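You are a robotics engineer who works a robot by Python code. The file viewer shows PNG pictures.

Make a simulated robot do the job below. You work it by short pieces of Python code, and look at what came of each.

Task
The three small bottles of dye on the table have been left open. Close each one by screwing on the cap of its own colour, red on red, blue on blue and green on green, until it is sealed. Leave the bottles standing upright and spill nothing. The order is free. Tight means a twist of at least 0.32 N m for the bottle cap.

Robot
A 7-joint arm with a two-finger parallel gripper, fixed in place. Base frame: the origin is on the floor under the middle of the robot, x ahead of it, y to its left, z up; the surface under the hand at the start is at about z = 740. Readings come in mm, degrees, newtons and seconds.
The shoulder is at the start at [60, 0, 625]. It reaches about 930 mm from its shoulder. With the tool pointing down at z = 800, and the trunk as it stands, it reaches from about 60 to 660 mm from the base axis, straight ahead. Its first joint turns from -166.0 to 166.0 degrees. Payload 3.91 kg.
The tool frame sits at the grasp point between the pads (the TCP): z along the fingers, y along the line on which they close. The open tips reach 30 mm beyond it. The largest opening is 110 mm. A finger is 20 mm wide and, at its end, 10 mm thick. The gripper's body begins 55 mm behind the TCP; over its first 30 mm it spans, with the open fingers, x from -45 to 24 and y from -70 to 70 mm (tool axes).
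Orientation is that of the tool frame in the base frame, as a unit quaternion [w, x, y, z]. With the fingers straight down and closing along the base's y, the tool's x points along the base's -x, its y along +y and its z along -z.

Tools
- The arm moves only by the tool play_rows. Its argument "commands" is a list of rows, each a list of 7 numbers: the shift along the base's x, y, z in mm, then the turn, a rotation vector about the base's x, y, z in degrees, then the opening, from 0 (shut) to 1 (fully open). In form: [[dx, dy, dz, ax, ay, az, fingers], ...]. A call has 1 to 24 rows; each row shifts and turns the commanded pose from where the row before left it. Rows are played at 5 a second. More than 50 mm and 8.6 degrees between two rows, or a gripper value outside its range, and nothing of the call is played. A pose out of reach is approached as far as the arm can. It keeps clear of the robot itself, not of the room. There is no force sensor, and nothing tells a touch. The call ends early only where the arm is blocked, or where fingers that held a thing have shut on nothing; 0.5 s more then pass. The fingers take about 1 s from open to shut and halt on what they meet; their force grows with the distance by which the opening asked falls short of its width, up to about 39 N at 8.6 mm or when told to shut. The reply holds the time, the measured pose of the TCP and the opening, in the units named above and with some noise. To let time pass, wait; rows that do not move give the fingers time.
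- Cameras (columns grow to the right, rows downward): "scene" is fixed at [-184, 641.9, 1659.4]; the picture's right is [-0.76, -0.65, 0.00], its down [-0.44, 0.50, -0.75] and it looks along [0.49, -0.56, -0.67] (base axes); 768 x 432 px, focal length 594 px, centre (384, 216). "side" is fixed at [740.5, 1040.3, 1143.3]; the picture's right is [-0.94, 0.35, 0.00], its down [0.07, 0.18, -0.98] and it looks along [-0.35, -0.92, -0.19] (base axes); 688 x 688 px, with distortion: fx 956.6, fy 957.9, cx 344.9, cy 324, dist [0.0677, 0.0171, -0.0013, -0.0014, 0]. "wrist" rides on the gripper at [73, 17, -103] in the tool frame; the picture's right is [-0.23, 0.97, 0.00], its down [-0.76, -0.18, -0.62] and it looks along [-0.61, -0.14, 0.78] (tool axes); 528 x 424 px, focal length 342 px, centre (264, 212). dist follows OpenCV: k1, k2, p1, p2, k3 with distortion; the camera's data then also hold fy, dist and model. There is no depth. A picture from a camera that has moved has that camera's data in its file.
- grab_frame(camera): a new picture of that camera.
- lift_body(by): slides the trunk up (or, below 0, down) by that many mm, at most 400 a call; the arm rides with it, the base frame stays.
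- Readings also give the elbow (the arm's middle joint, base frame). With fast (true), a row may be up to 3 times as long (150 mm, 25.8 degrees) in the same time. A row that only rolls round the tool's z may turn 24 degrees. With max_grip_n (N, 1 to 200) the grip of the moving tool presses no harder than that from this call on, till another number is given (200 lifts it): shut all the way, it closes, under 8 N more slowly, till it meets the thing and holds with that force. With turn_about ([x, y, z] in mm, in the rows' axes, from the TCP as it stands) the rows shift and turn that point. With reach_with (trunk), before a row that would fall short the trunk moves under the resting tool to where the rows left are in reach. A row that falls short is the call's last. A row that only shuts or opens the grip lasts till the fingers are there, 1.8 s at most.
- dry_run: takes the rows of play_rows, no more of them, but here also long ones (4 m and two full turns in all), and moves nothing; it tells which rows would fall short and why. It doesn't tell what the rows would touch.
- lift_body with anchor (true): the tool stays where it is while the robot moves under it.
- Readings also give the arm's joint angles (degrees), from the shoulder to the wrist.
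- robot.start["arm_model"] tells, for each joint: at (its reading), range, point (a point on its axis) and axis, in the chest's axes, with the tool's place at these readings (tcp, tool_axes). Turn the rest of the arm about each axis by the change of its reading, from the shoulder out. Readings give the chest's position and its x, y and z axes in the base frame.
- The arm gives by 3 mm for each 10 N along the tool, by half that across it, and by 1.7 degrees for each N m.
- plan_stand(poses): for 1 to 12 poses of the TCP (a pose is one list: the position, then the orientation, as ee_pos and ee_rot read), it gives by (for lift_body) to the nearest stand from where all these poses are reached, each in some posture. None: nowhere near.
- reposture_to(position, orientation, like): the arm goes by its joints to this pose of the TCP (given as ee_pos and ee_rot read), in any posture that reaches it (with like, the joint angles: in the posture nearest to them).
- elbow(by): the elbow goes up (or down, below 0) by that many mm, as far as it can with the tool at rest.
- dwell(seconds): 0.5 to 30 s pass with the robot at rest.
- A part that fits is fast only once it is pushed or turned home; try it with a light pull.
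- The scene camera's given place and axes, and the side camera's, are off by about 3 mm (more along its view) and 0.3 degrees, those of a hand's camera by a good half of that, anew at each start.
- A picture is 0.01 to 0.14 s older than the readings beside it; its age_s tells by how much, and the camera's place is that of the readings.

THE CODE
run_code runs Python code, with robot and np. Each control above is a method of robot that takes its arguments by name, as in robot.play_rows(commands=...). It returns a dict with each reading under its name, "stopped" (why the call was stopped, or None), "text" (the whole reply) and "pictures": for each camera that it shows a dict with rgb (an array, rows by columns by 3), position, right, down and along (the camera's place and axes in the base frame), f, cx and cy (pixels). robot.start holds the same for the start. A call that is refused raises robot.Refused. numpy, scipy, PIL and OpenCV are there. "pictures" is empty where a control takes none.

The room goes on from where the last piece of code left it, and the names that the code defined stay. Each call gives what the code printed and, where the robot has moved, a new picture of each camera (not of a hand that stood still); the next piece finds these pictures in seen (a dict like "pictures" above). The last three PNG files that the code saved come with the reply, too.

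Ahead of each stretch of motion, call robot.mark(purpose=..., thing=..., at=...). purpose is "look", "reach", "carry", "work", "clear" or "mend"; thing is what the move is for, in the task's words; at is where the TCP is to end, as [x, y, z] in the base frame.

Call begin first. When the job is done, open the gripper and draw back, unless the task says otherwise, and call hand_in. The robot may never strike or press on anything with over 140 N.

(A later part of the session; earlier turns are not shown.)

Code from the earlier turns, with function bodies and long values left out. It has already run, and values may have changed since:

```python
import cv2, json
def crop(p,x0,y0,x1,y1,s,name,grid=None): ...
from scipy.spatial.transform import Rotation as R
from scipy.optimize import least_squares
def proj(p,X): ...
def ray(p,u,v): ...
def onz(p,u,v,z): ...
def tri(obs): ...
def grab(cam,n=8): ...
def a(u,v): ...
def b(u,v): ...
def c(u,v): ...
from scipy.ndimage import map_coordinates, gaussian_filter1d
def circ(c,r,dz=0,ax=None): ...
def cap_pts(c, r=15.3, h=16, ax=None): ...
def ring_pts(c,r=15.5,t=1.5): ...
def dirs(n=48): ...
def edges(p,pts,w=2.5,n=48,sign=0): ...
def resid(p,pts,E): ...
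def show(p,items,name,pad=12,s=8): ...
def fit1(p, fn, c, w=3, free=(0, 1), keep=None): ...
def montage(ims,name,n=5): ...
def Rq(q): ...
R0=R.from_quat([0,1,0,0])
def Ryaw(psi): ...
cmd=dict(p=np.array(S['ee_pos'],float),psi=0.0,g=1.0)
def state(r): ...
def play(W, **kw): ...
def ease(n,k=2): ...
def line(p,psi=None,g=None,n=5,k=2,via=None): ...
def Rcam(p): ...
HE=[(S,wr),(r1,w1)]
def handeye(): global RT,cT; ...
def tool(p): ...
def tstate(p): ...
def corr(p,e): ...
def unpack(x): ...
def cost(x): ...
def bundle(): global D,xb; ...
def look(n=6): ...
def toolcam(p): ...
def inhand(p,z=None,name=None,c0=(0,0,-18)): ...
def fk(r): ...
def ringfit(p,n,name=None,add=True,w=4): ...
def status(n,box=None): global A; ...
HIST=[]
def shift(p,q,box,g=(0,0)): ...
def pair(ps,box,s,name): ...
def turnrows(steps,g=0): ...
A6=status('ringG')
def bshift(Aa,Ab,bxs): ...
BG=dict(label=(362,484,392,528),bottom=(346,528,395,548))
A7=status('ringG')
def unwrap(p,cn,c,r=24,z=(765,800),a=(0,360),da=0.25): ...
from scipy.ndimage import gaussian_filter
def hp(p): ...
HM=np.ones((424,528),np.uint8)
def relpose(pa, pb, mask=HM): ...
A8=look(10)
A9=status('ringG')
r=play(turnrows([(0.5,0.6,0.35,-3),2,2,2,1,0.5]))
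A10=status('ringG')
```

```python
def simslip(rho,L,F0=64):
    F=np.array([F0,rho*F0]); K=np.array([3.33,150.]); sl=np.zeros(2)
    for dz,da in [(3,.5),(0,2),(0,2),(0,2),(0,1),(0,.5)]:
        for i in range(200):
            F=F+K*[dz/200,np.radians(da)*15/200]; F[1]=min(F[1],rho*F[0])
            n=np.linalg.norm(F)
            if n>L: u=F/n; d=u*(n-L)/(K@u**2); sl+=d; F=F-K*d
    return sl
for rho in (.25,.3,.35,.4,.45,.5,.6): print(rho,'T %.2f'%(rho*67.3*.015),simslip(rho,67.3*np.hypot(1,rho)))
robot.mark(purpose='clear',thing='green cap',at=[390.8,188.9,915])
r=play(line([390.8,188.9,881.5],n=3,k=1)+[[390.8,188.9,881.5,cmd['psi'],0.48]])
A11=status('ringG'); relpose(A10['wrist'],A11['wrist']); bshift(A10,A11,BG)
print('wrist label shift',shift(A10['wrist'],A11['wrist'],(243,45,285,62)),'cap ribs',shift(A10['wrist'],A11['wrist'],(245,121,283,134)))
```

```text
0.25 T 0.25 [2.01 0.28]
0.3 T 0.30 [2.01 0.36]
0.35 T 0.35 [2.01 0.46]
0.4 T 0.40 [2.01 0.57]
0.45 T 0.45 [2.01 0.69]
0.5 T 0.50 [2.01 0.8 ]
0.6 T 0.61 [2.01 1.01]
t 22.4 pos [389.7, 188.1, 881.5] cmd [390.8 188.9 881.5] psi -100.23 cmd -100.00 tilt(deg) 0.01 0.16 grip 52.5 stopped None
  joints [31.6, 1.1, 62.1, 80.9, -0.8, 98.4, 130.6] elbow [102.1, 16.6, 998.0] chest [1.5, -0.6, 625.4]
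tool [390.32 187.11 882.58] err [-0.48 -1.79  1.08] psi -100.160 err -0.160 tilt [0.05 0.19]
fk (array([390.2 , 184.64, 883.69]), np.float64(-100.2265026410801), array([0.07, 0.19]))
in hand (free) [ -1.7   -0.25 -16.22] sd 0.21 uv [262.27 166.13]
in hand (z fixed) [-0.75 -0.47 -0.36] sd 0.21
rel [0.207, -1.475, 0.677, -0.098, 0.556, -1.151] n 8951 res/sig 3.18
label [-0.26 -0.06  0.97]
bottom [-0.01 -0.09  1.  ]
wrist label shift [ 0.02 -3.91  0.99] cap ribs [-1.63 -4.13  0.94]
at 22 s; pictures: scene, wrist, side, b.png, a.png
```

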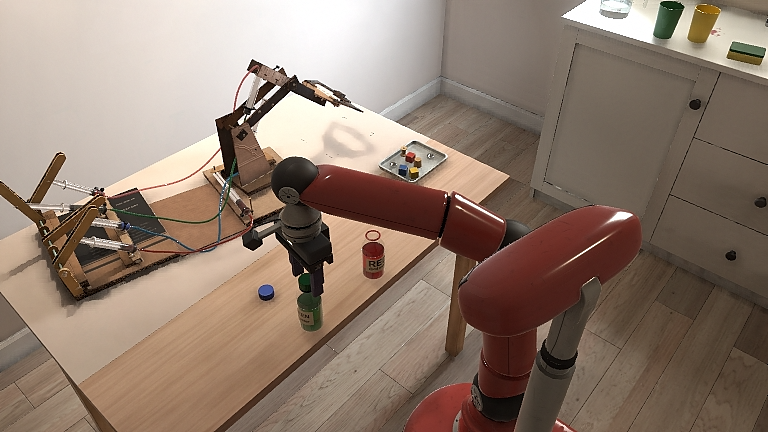

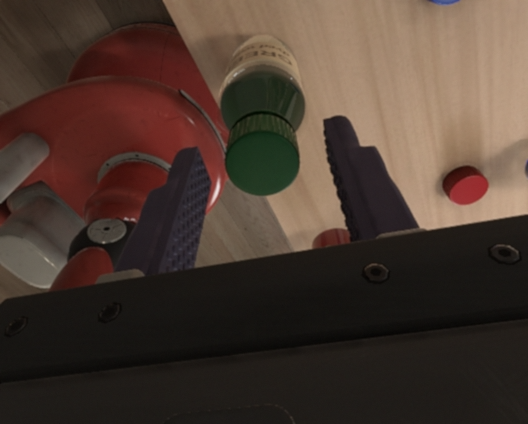

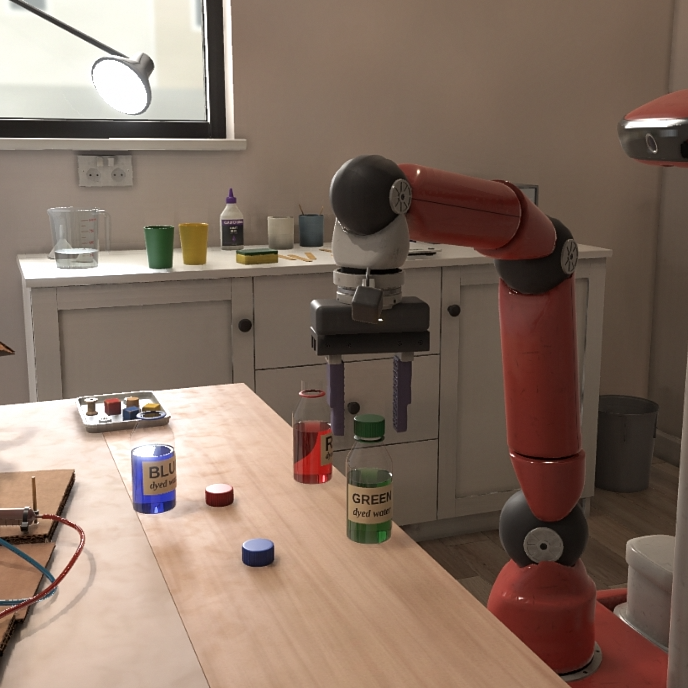

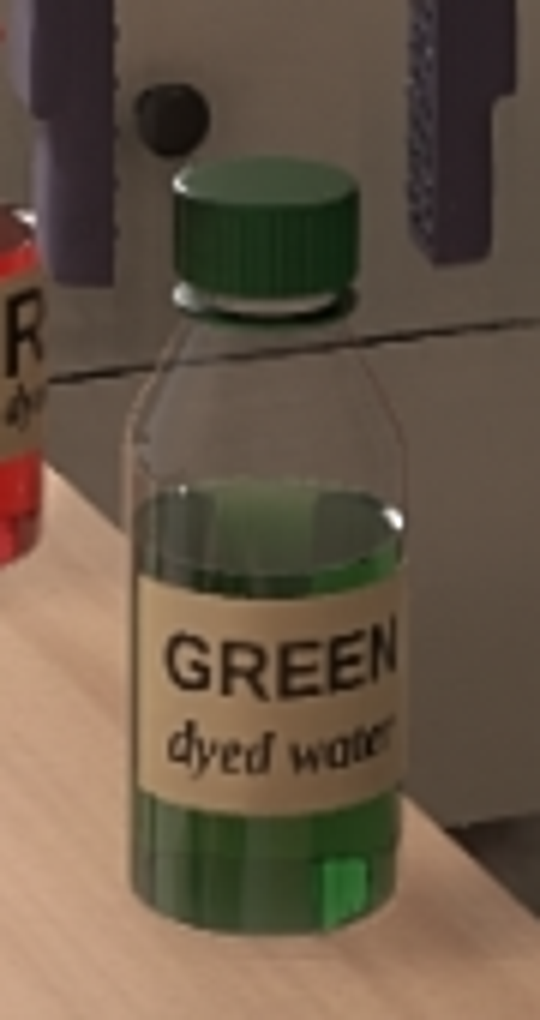

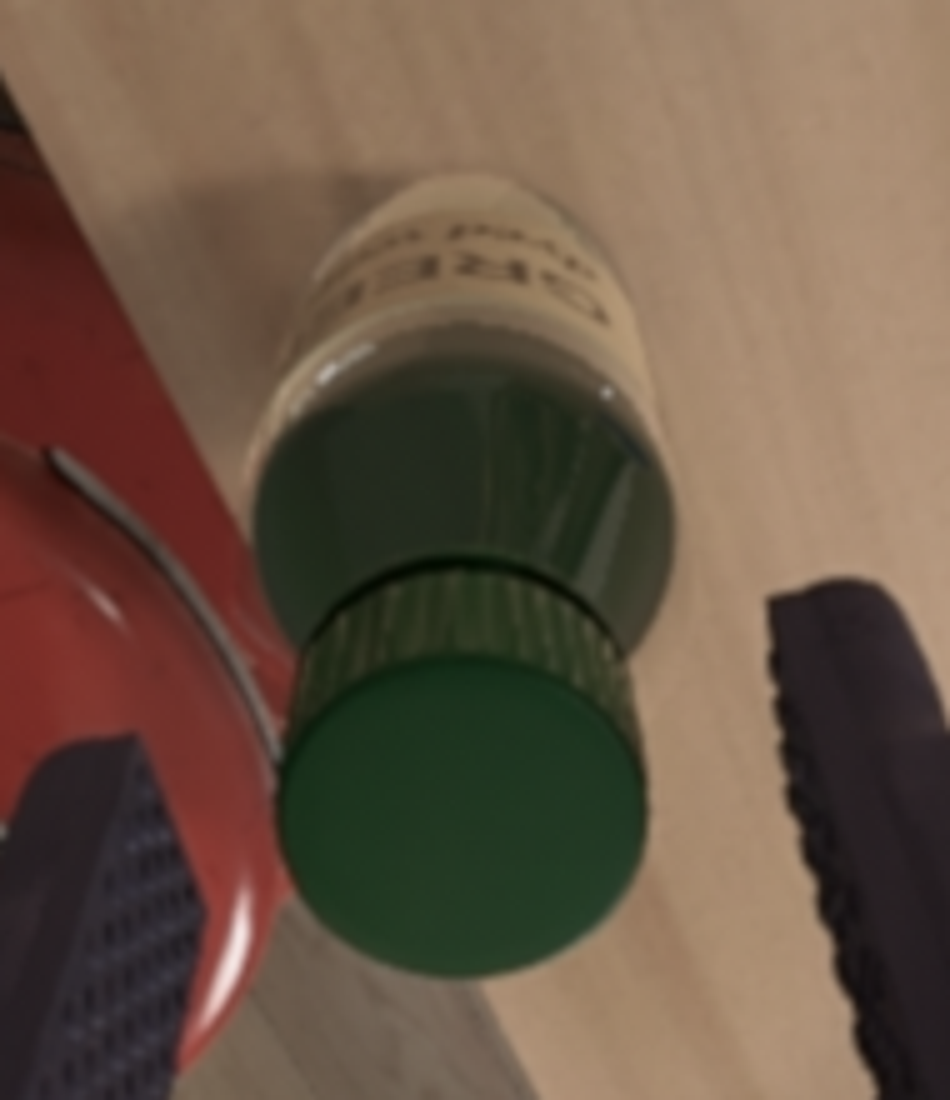

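```python
for cm,r_,A_ in HIST: HE.append((r_,A_['wrist']))
handeye(); print(cT)
robot.mark(purpose='reach',thing='blue cap',at=[510,199,774.5])
W=line([510.4,199.6,786],psi=45,g=0.46,n=19,via=[[385,189,965],[480,197,950],[510.4,199.6,880]])
print(np.array(W)[:,:4].round(0).tolist())
assert all(w[2]>903 for w in W if 8<np.hypot(w[0]-390.3,w[1]-188.5)<62)
r=play(W)
B1=look(); HE.append((r,B1['wrist'])); handeye(); t,_=tstate(B1['wrist'])
def capfit(p,n,name='a.png'):
    q=corr(p,D['wrist']); fn=lambda c:cap_pts(c,D['r'],D['h'])
    cc,E,rs=fit1(q,fn,D[n],w=6)
    s=least_squares(lambda x:resid(q,fn(x),E)-0.3,cc,loss='soft_l1',f_scale=.3)
    s2=least_squares(lambda x:resid(q,fn([x[0],x[1],756]),E)-x[2],[*cc[:2],0],loss='soft_l1',f_scale=.3)
    t,Rt=tool(p); print('cap free',s.x,'rel',s.x-t,'sd %.2f'%s.fun.std(),'| z fixed',s2.x,'rel',s2.x[:2]-t[:2]); show(q,[(fn(s.x),E)],name); return s.x-t
capfit(B1['wrist'],'capB')
```

```text
[  72.65   17.14 -103.32]
[[391.0, 189.0, 888.0, -97.0], [391.0, 189.0, 899.0, -91.0], [395.0, 190.0, 913.0, -83.0], [402.0, 190.0, 923.0, -74.0], [411.0, 191.0, 930.0, -66.0], [421.0, 192.0, 933.0, -57.0], [432.0, 193.0, 933.0, -49.0], [443.0, 194.0, 931.0, -40.0], [455.0, 195.0, 925.0, -32.0], [466.0, 196.0, 918.0, -23.0], [476.0, 197.0, 907.0, -15.0], [485.0, 197.0, 895.0, -6.0], [493.0, 198.0, 881.0, 2.0], [499.0, 199.0, 865.0, 11.0], [504.0, 199.0, 847.0, 19.0], [508.0, 199.0, 828.0, 28.0], [510.0, 200.0, 808.0, 36.0], [510.0, 200.0, 793.0, 42.0], [510.0, 200.0, 786.0, 45.0]]
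t 27.4 pos [509.7, 198.7, 786.4] cmd [510.4 199.6 786. ] psi 44.67 cmd 45.00 tilt(deg) -0.12 -0.30 grip 52.5 stopped None
  joints [24.5, 40.5, 88.8, 76.5, -41.2, 99.4, 11.0] elbow [296.0, -66.6, 908.7] chest [1.2, -0.2, 624.5]
tool [509.14 198.28 785.5 ] err [-1.26 -1.32 -0.5 ] psi 44.804 err -0.196 tilt [-0.07 -0.12]
cap free [510.02 200.07 753.27] rel [  0.87   1.79 -32.23] sd 0.44 | z fixed [508.84 199.32   1.01] rel [-0.3   1.04]
at 27 s; pictures: scene, wrist, side, a.png
```

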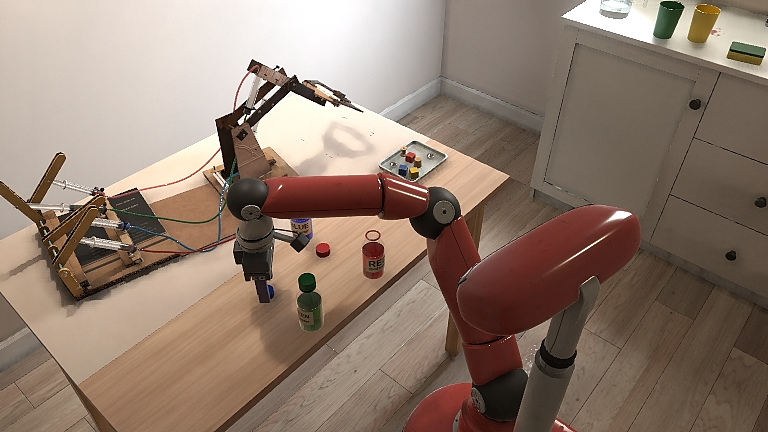

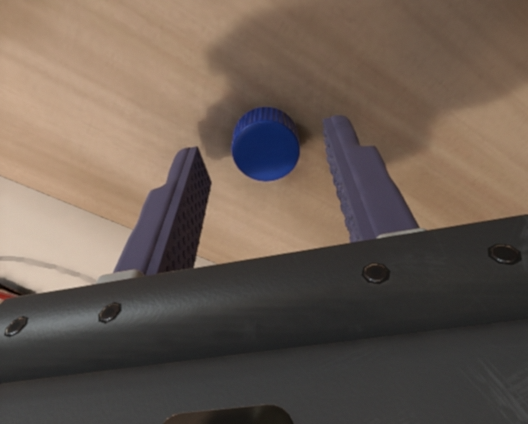

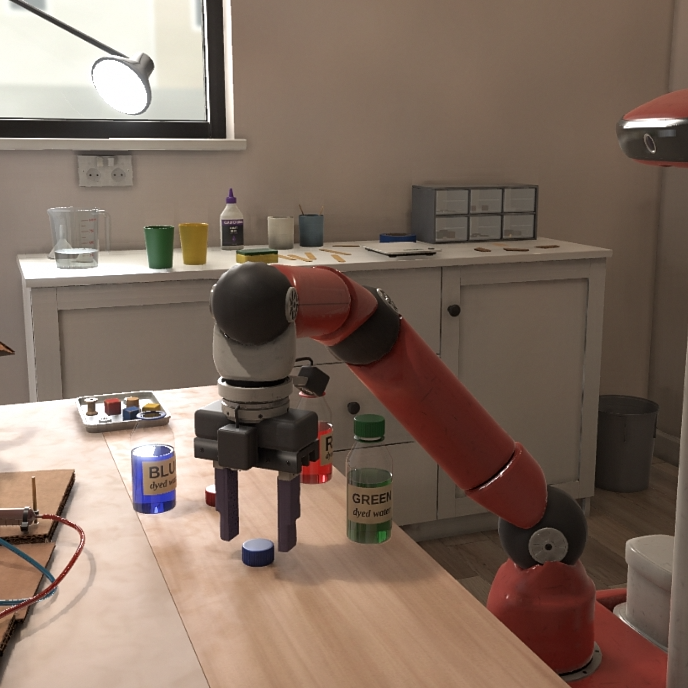

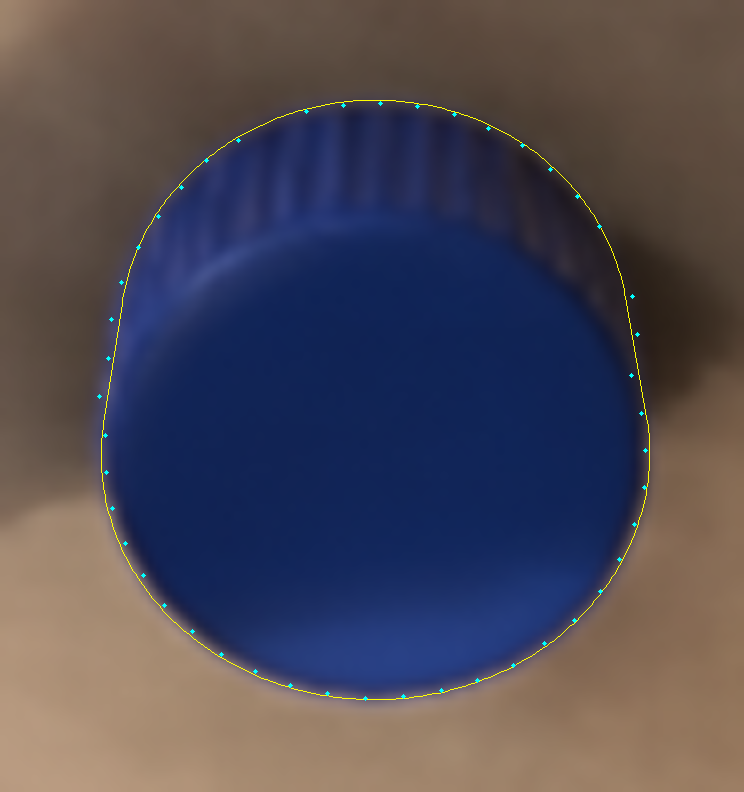

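```python
r=play(line([510.3,200.5,774.9],g=0.42,n=2,k=0)+[[510.3,200.5,774.9,45,0]])
B2=look(); HE.append((r,B2['wrist'])); handeye(); tstate(B2['wrist']); inhand(B2['wrist'],-18.3,'a.png')
def rows_of(W):
    rows=[];p=cmd['p'].copy();psi=cmd['psi']
    for w in W:
        rows.append([*(np.array(w[:3])-p).tolist(),0,0,float(w[3]-psi),float(w[4])]); p=np.array(w[:3],float); psi=w[3]
    return rows
W=line([581.3,32,906],psi=165,n=16,via=[[510.3,200.5,915],[550,90,918]])
print(np.array(W)[:,:4].round(0).tolist())
print(robot.dry_run(commands=rows_of(W)+[[0,0,-22,0,0,0,0],[0,0,0,0,0,-150,0],[0,0,0,0,0,-150,0]])['text'])
crop(B2['side'],210,490,310,580,10,'b.png')
```

```text
t 28.9 pos [509.0, 199.3, 775.8] cmd [510.3 200.5 774.9] psi 44.92 cmd 45.00 tilt(deg) 0.19 -0.17 grip 29.5 stopped None
  joints [25.2, 40.7, 88.5, 78.6, -41.4, 97.5, 11.3] elbow [297.8, -70.6, 908.5] chest [1.1, -0.2, 624.5]
tool [509.31 198.91 775.22] err [-0.99 -1.59  0.32] psi 44.908 err -0.092 tilt [ 0.08 -0.08]
in hand (free) [  1.56  -0.09 -20.49] sd 0.16 uv [264.2  166.91]
in hand (z fixed) [0.38 0.18 0.86] sd 0.17
[[510.0, 200.0, 785.0, 48.0], [511.0, 199.0, 803.0, 54.0], [513.0, 194.0, 827.0, 62.0], [515.0, 187.0, 847.0, 71.0], [519.0, 177.0, 864.0, 79.0], [523.0, 166.0, 878.0, 88.0], [528.0, 152.0, 889.0, 96.0], [534.0, 138.0, 897.0, 105.0], [540.0, 123.0, 904.0, 114.0], [547.0, 107.0, 908.0, 122.0], [554.0, 91.0, 910.0, 131.0], [560.0, 75.0, 910.0, 139.0], [568.0, 60.0, 910.0, 148.0], [574.0, 45.0, 908.0, 156.0], [579.0, 36.0, 907.0, 162.0], [581.0, 32.0, 906.0, 165.0]]
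every row is in reach
at 29 s; pictures: scene, wrist, side, a.png, b.png
```

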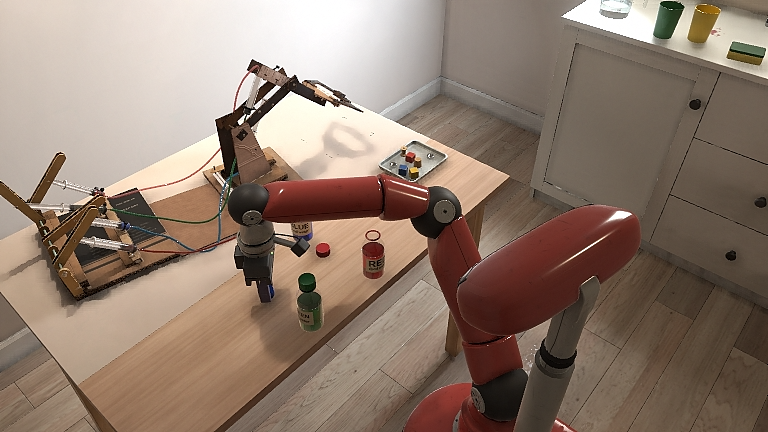

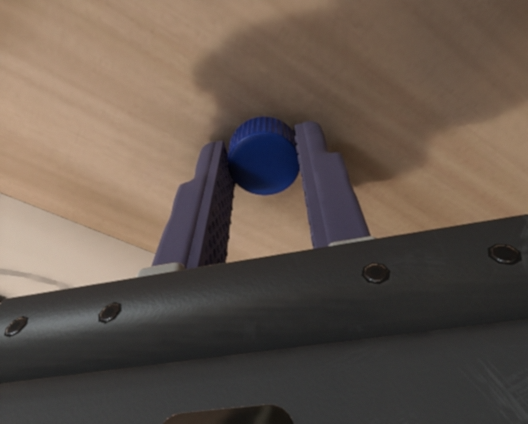

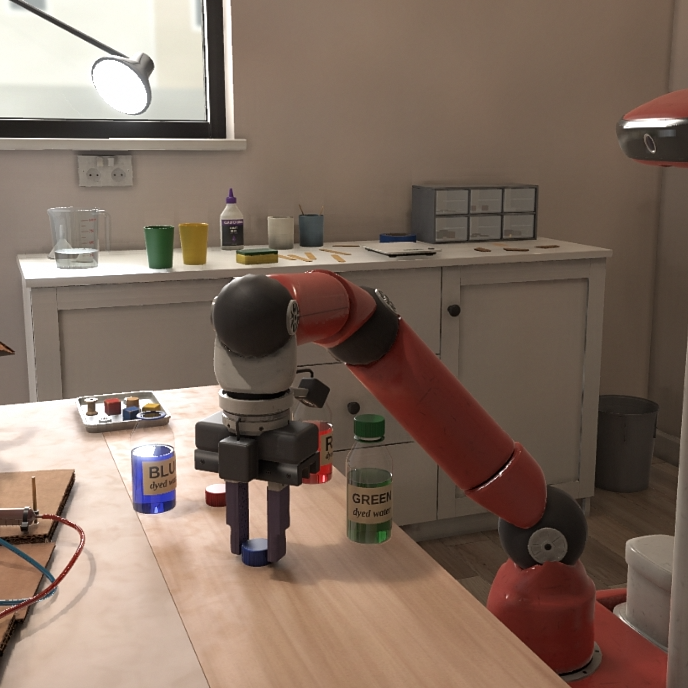

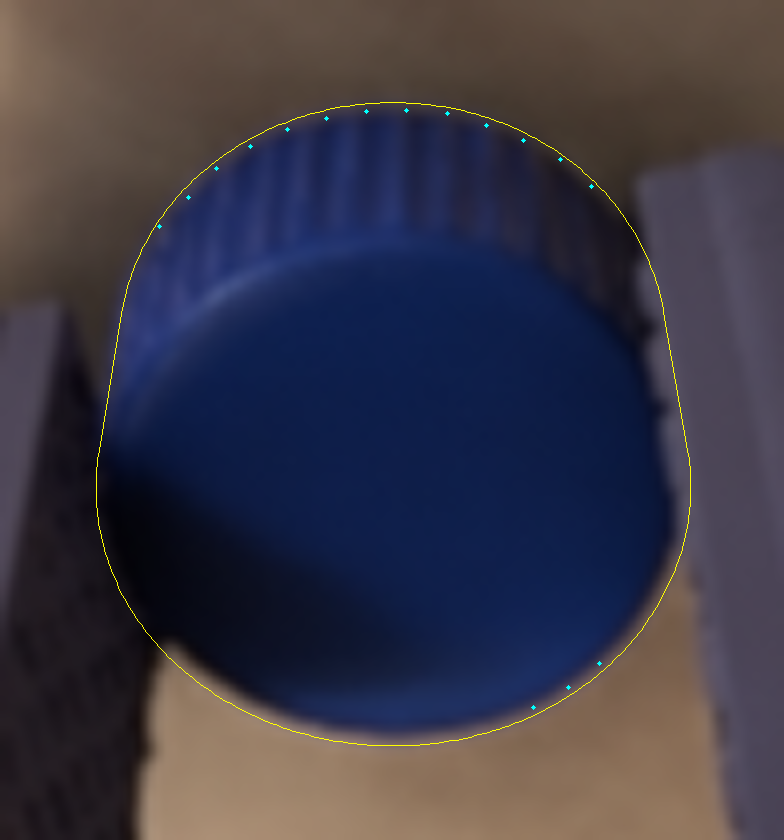

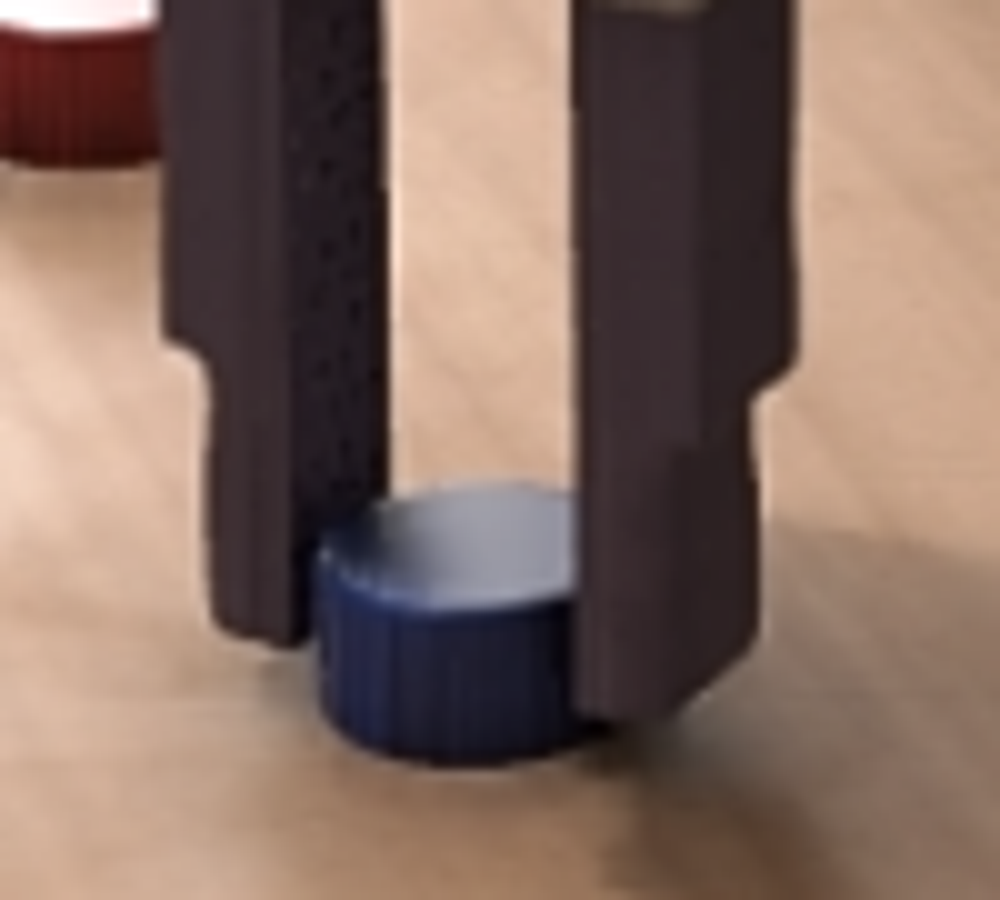

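```python
robot.mark(purpose='carry',thing='blue cap',at=[581,31.5,888])
W=line([582.2,31.8,908],psi=165,n=16,via=[[510.3,200.5,915],[550,90,922]])
r=play(W); print(r['text'])
B3=look(); HE.append((r,B3['wrist'])); handeye(); tstate(B3['wrist']); print(fk(r))
ringfit(B3['wrist'],'ringB','a.png',add=False); ih=inhand(B3['wrist'],-19.3)
def hover_report(Bx,n,ih):
    t,Rt=tool(Bx['wrist']); Cc=t+(Rt*R0.inv()).apply(ih); print('cap top',Cc,'ring',D[n])
    neck=np.vstack([circ(D[n],13,1),circ(D[n],13,15.7)])
    ims=[show(corr(Bx[cn],D[cn]),[(cap_pts(Cc,D['r'],D['h']),None),(ring_pts(D[n],D['rr']),None),(neck,None)],None,s=s_,pad=8) for cn,s_ in(('side',12),('scene',20))]
    montage(ims,'b.png')
hover_report(B3,'ringB',ih)
```

```text
t 32.5 pos [573.5, 43.5, 909.0] cmd [582.2  31.8 908. ] psi 156.35 cmd 165.00 tilt(deg) 0.20 -0.16 grip 29.5 stopped None
  joints [-6.1, 29.4, -3.2, 35.0, 1.6, 115.2, -152.3] elbow [277.6, 20.9, 933.6] chest [2.3, 0.0, 625.1]
time_s: 32.5
ee_pos: [573.5, 43.5, 909.0]
ee_rot: [0.001, 0.979, -0.205, 0.002]
grip_width: 29.5
joint angles: [-6.1, 29.4, -3.2, 35.0, 1.6, 115.2, -152.3]
elbow: [277.6, 20.9, 933.6]
out of reach, approached as far as the arm can: row 15 (row 15: joint 6 at its end (1 is at the shoulder); short by 10.0 mm and 6.0 degrees)
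joints allow a turn about the tool's z of: [330.0, -20.0]
trunk travel left (down, up): [-180.0, 10.0]
chest position: [2.3, 0.0, 625.1]
chest axes: [[1.0, 0.0, -0.0026], [0.0, 1.0, -0.0014], [0.0026, 0.0014, 1.0]]
tool [574.77  43.08 909.49] err [-7.43 11.28  1.49] psi 156.289 err -8.711 tilt [ 0.31 -0.18]
(array([573.72,  42.17, 910.81]), np.float64(156.30113470968058), array([ 0.35, -0.13]))
ring [581.5   31.75  -0.14] sd 0.37 25
in hand (free) [  0.12   0.08 -18.9 ] sd 0.48 uv [263.88 166.01]
in hand (z fixed) [0.34 0.03 0.08] sd 0.48
cap top [574.55  43.13 890.19] ring [580.78  31.33 846.04]
at 32 s; pictures: scene, wrist, side, a.png, b.png
```

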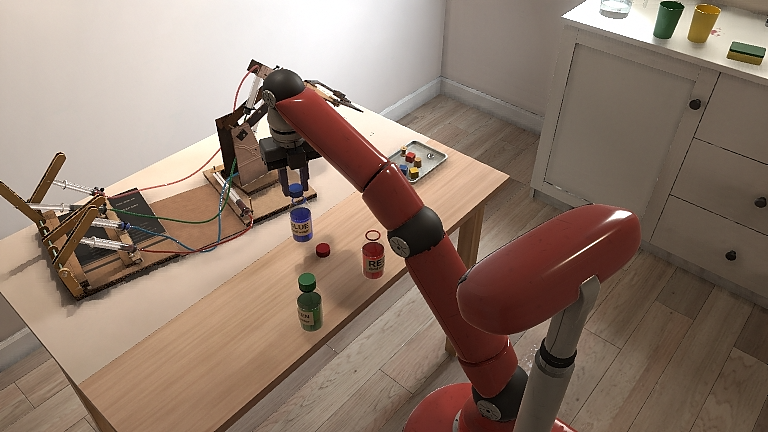

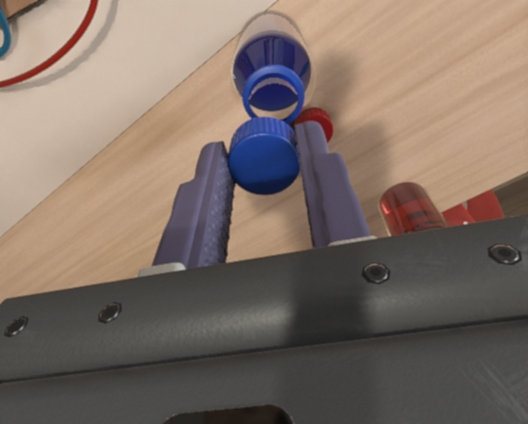

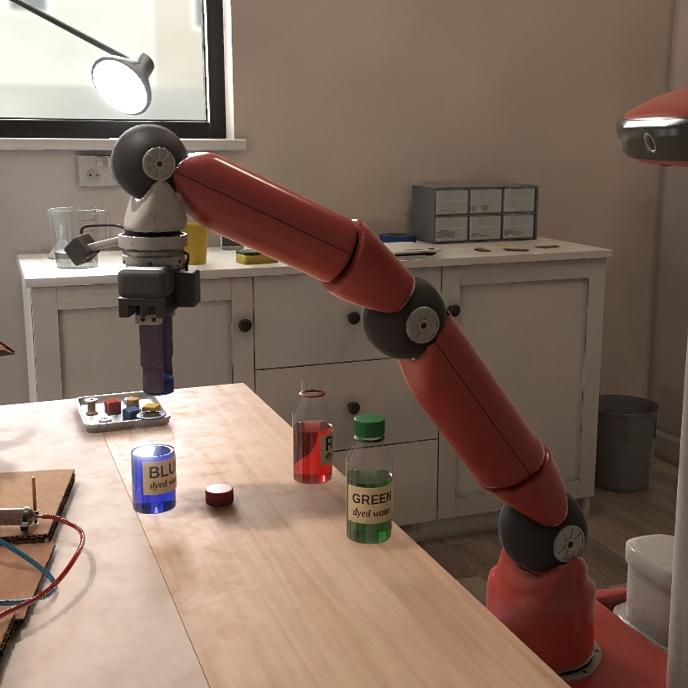

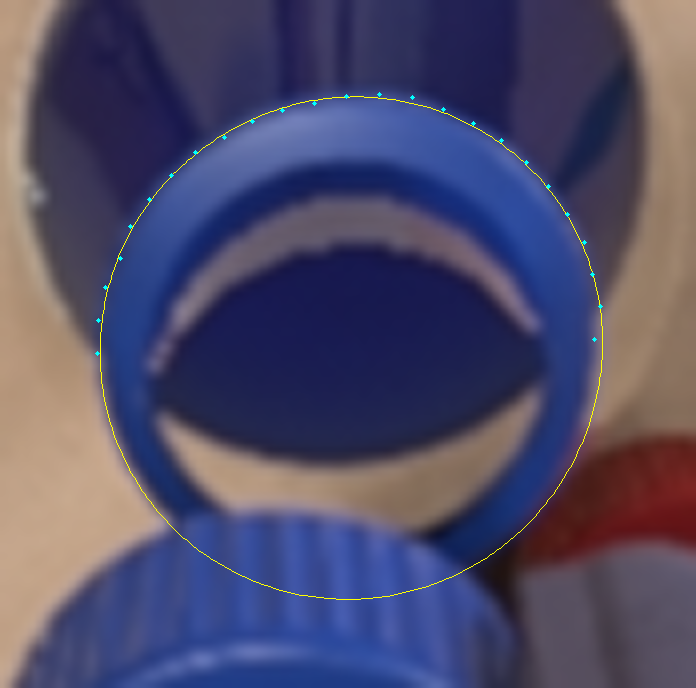

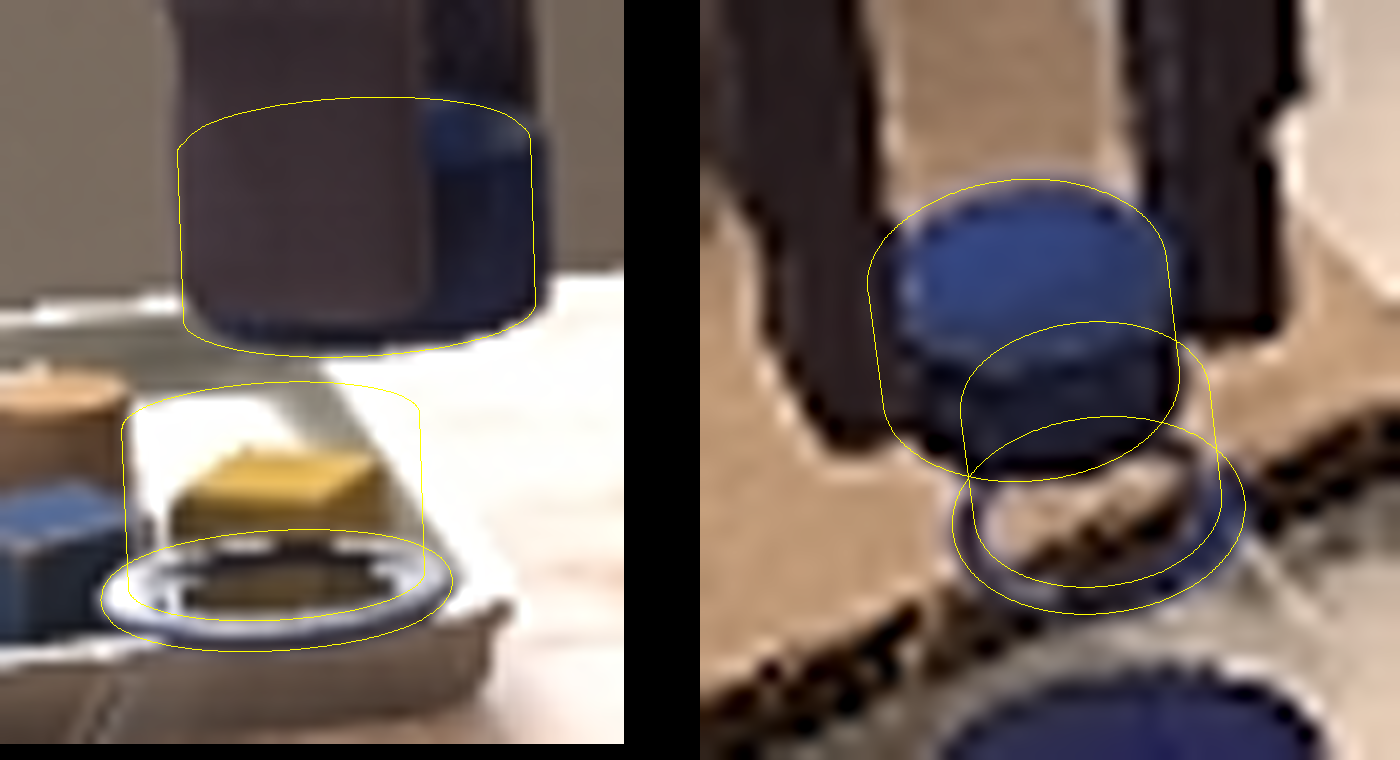

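```python
print(W[13],W[14]); cmd.update(p=np.array(W[13][:3]),psi=float(W[13][3]))
print(robot.dry_run(commands=[[0,0,0,0,0,0,0]])['text'])
def j6(x,y,z):
    r_=np.hypot(x-61.5,y); h=z+205-625; d=np.hypot(r_,h); a_=376.3; b_=347.7
    return 90+np.degrees(np.arctan2(h,r_)-np.arccos((b_**2+d**2-a_**2)/(2*b_*d)))
print(j6(*W[13][:3]),j6(*W[14][:3]),[(z,round(j6(582.5,33.5,z),1)) for z in (908,905,902,899,890,884)])
p0=cmd['p'].copy()
Wn=[[*(p0+[3,-5,-4]),158,0],[*(p0+[6,-9.6,-7]),160,0],[*(p0+[7.2,-11.4,-9]),160,0]]
print(robot.dry_run(commands=rows_of(Wn)+[[0,0,-15,0,0,0,0],[0,0,0,0,0,-150,0],[0,0,0,0,0,-150,0]])['text'])
```

```text
[np.float64(575.2023857980074), np.float64(45.01280093359068), np.float64(910.637582005497), np.float64(156.42857142857144), 0] [np.float64(579.8878519397911), np.float64(36.04411917429329), np.float64(908.9626611432508), np.float64(162.14285714285714), 0]
every row is in reach
122.6066945119115 123.09958390974467 [(908, np.float64(123.5)), (905, np.float64(122.3)), (902, np.float64(121.2)), (899, np.float64(120.2)), (890, np.float64(117.4)), (884, np.float64(115.7))]
every row is in reach
at 32 s; pictures: scene, wrist, side
```

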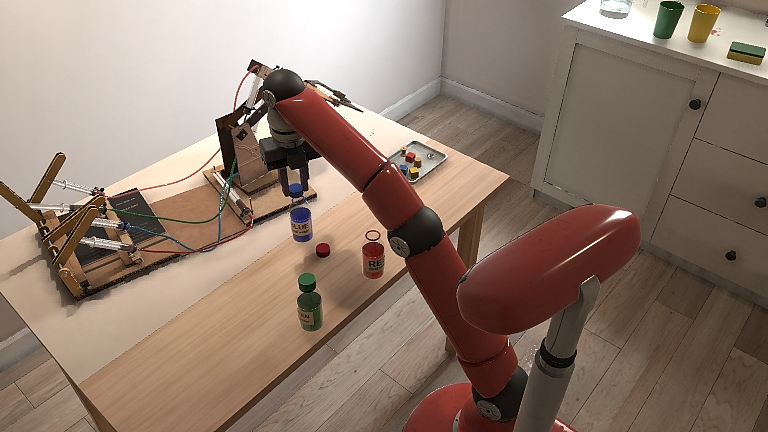

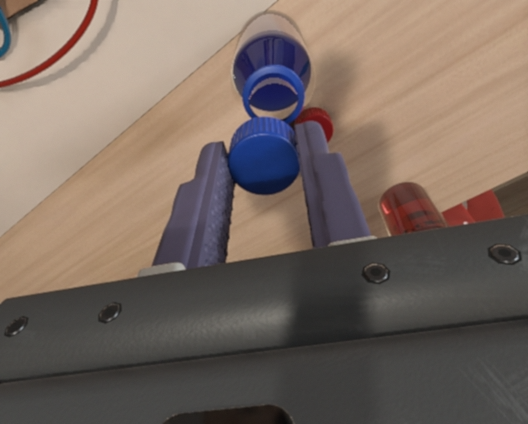

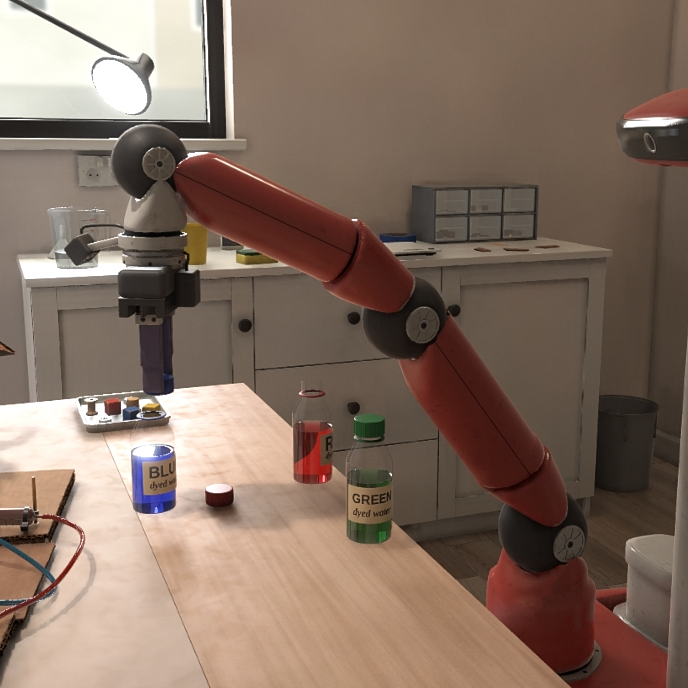

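```python
r=play(Wn); print([l for l in r['text'].split('\n') if 'reach' in l or 'allow' in l])
B4=look(); HE.append((r,B4['wrist'])); handeye(); tstate(B4['wrist']); print(fk(r))
ringfit(B4['wrist'],'ringB','a.png',add=False); ih=inhand(B4['wrist'],-19.3)
hover_report(B4,'ringB',ih)
```

```text
t 33.4 pos [581.2, 32.1, 900.7] cmd [582.4   33.61 901.64] psi 159.83 cmd 160.00 tilt(deg) 0.47 0.03 grip 29.5 stopped None
  joints [-4.4, 29.4, -2.5, 36.7, 1.4, 113.3, -157.1] elbow [277.3, 15.0, 931.0] chest [2.3, -0.1, 625.1]
["joints allow a turn about the tool's z of: [340.0, -20.0]"]
tool [581.65  30.96 901.12] err [-0.75 -2.65 -0.52] psi 159.892 err -0.108 tilt [0.43 0.07]
(array([580.63,  30.05, 901.92]), np.float64(159.88509493067605), array([0.53, 0.06]))
ring [582.05  31.23   0.31] sd 0.48 25
in hand (free) [  0.53   0.07 -19.52] sd 0.71 uv [263.99 166.16]
in hand (z fixed) [0.41 0.1  0.27] sd 0.71
cap top [581.38  31.03 881.82] ring [580.78  31.33 846.04]
at 33 s; pictures: scene, wrist, side, a.png, b.png
```

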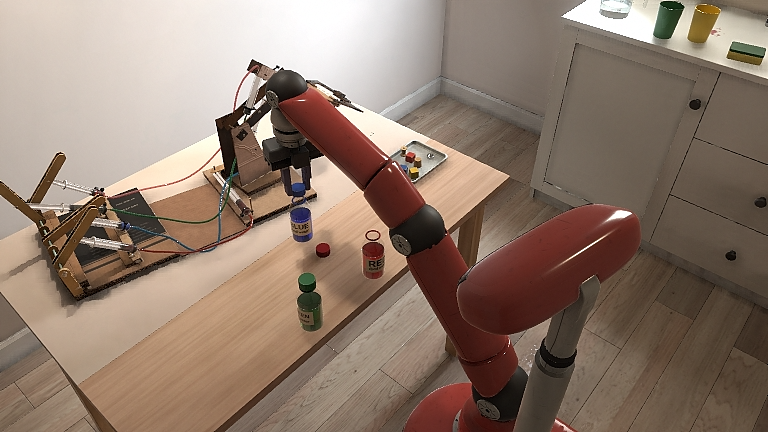

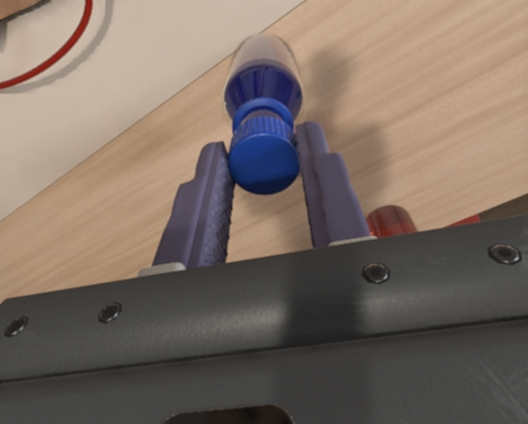

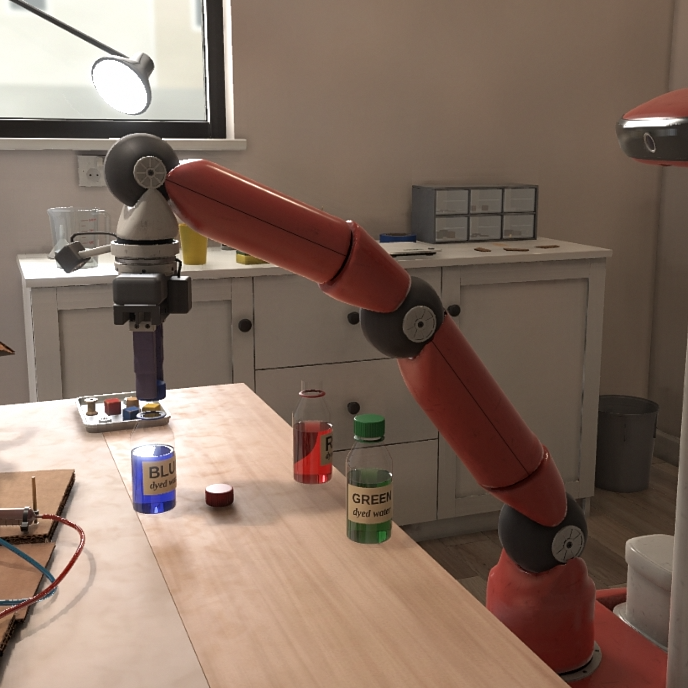

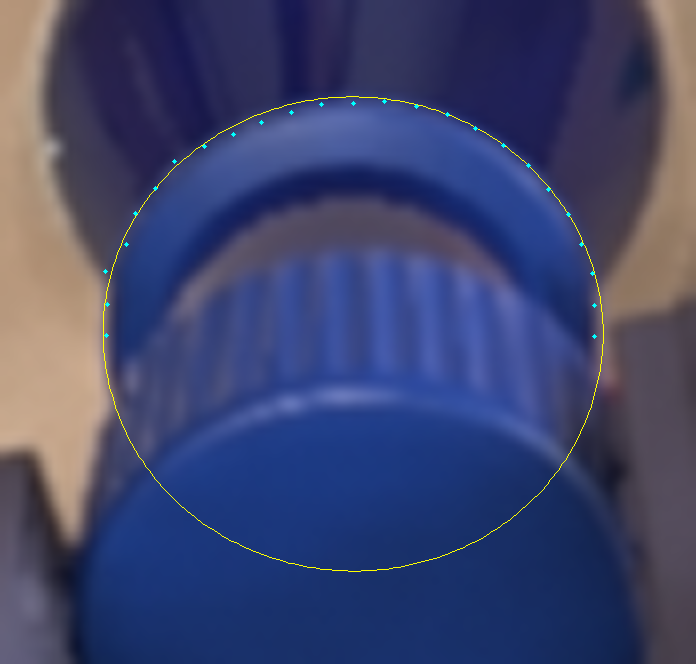

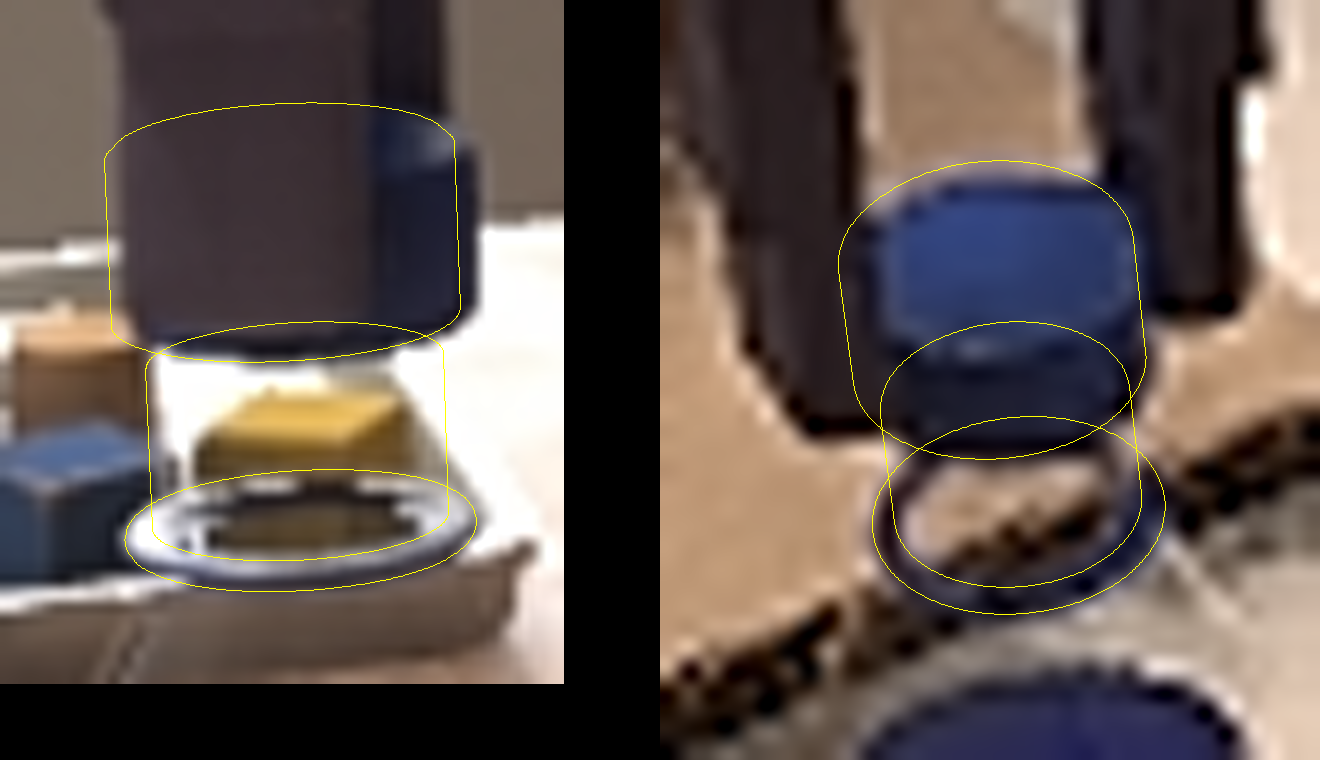

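```python
r=play([[583.0,33.8,898.5,160,0],[583.2,33.8,894,160,0],[583.2,33.8,890,160,0],[583.7,33.8,887,160,0]])
B5=look(); t,_=tstate(B5['wrist']); BB=dict(label=(138,456,178,498),bottom=(130,500,180,518)); bshift(B4,B5,BB)
if (t[2]+r['ee_pos'][2])/2<891:
    robot.mark(purpose='work',thing='blue cap',at=[581,31.5,885])
    r=play(turnrows([(3,0.5,0.1,-2.5),(8,0.5,0.2,-3),15,20,20,20,20,20,20,20,20,20,16,8]))
    B6=status('ringB'); bshift(B5,B6,BB); bshift(B4,B6,BB)
```

```text
t 34.5 pos [580.0, 32.1, 889.3] cmd [583.7  33.8 887. ] psi 159.72 cmd 160.00 tilt(deg) 0.58 0.01 grip 29.5 stopped None
  joints [-4.6, 27.4, -2.4, 42.5, 1.2, 109.4, -157.0] elbow [265.0, 16.9, 941.8] chest [1.9, -0.2, 625.3]
tool [581.6   30.99 888.94] err [-2.1  -2.81  1.94] psi 159.780 err -0.220 tilt [ 0.58 -0.09]
label [-0.12 -0.19  0.97]
bottom [-0.37 -0.43  0.99]
t 37.7 pos [581.0, 32.1, 886.8] cmd [584.7  34.1 881.5] psi -69.64 cmd -70.00 tilt(deg) -0.03 0.16 grip 29.5 stopped None
  joints [-20.3, 31.1, -39.5, 41.8, 21.0, 111.9, 62.9] elbow [269.1, 53.7, 928.7] chest [-0.2, 0.7, 624.4]
tool [581.37  31.39 886.34] err [-3.33 -2.71  4.84] psi -69.737 err 0.263 tilt [0.   0.14]
fk (array([579.21,  30.72, 886.97]), np.float64(-69.6846234998014), array([0.01, 0.21]))
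in hand (free) [ -1.59   0.46 -16.57] sd 0.83 uv [263.77 165.3 ]
in hand (z fixed) [-0.83  0.3  -0.25] sd 0.83
label [-0.66 -0.17  0.96]
bottom [-0.17  0.02  0.99]
label [-0.76 -0.37  0.98]
bottom [-0.51 -0.41  0.99]
at 38 s; pictures: scene, wrist, side, b.png, a.png
```

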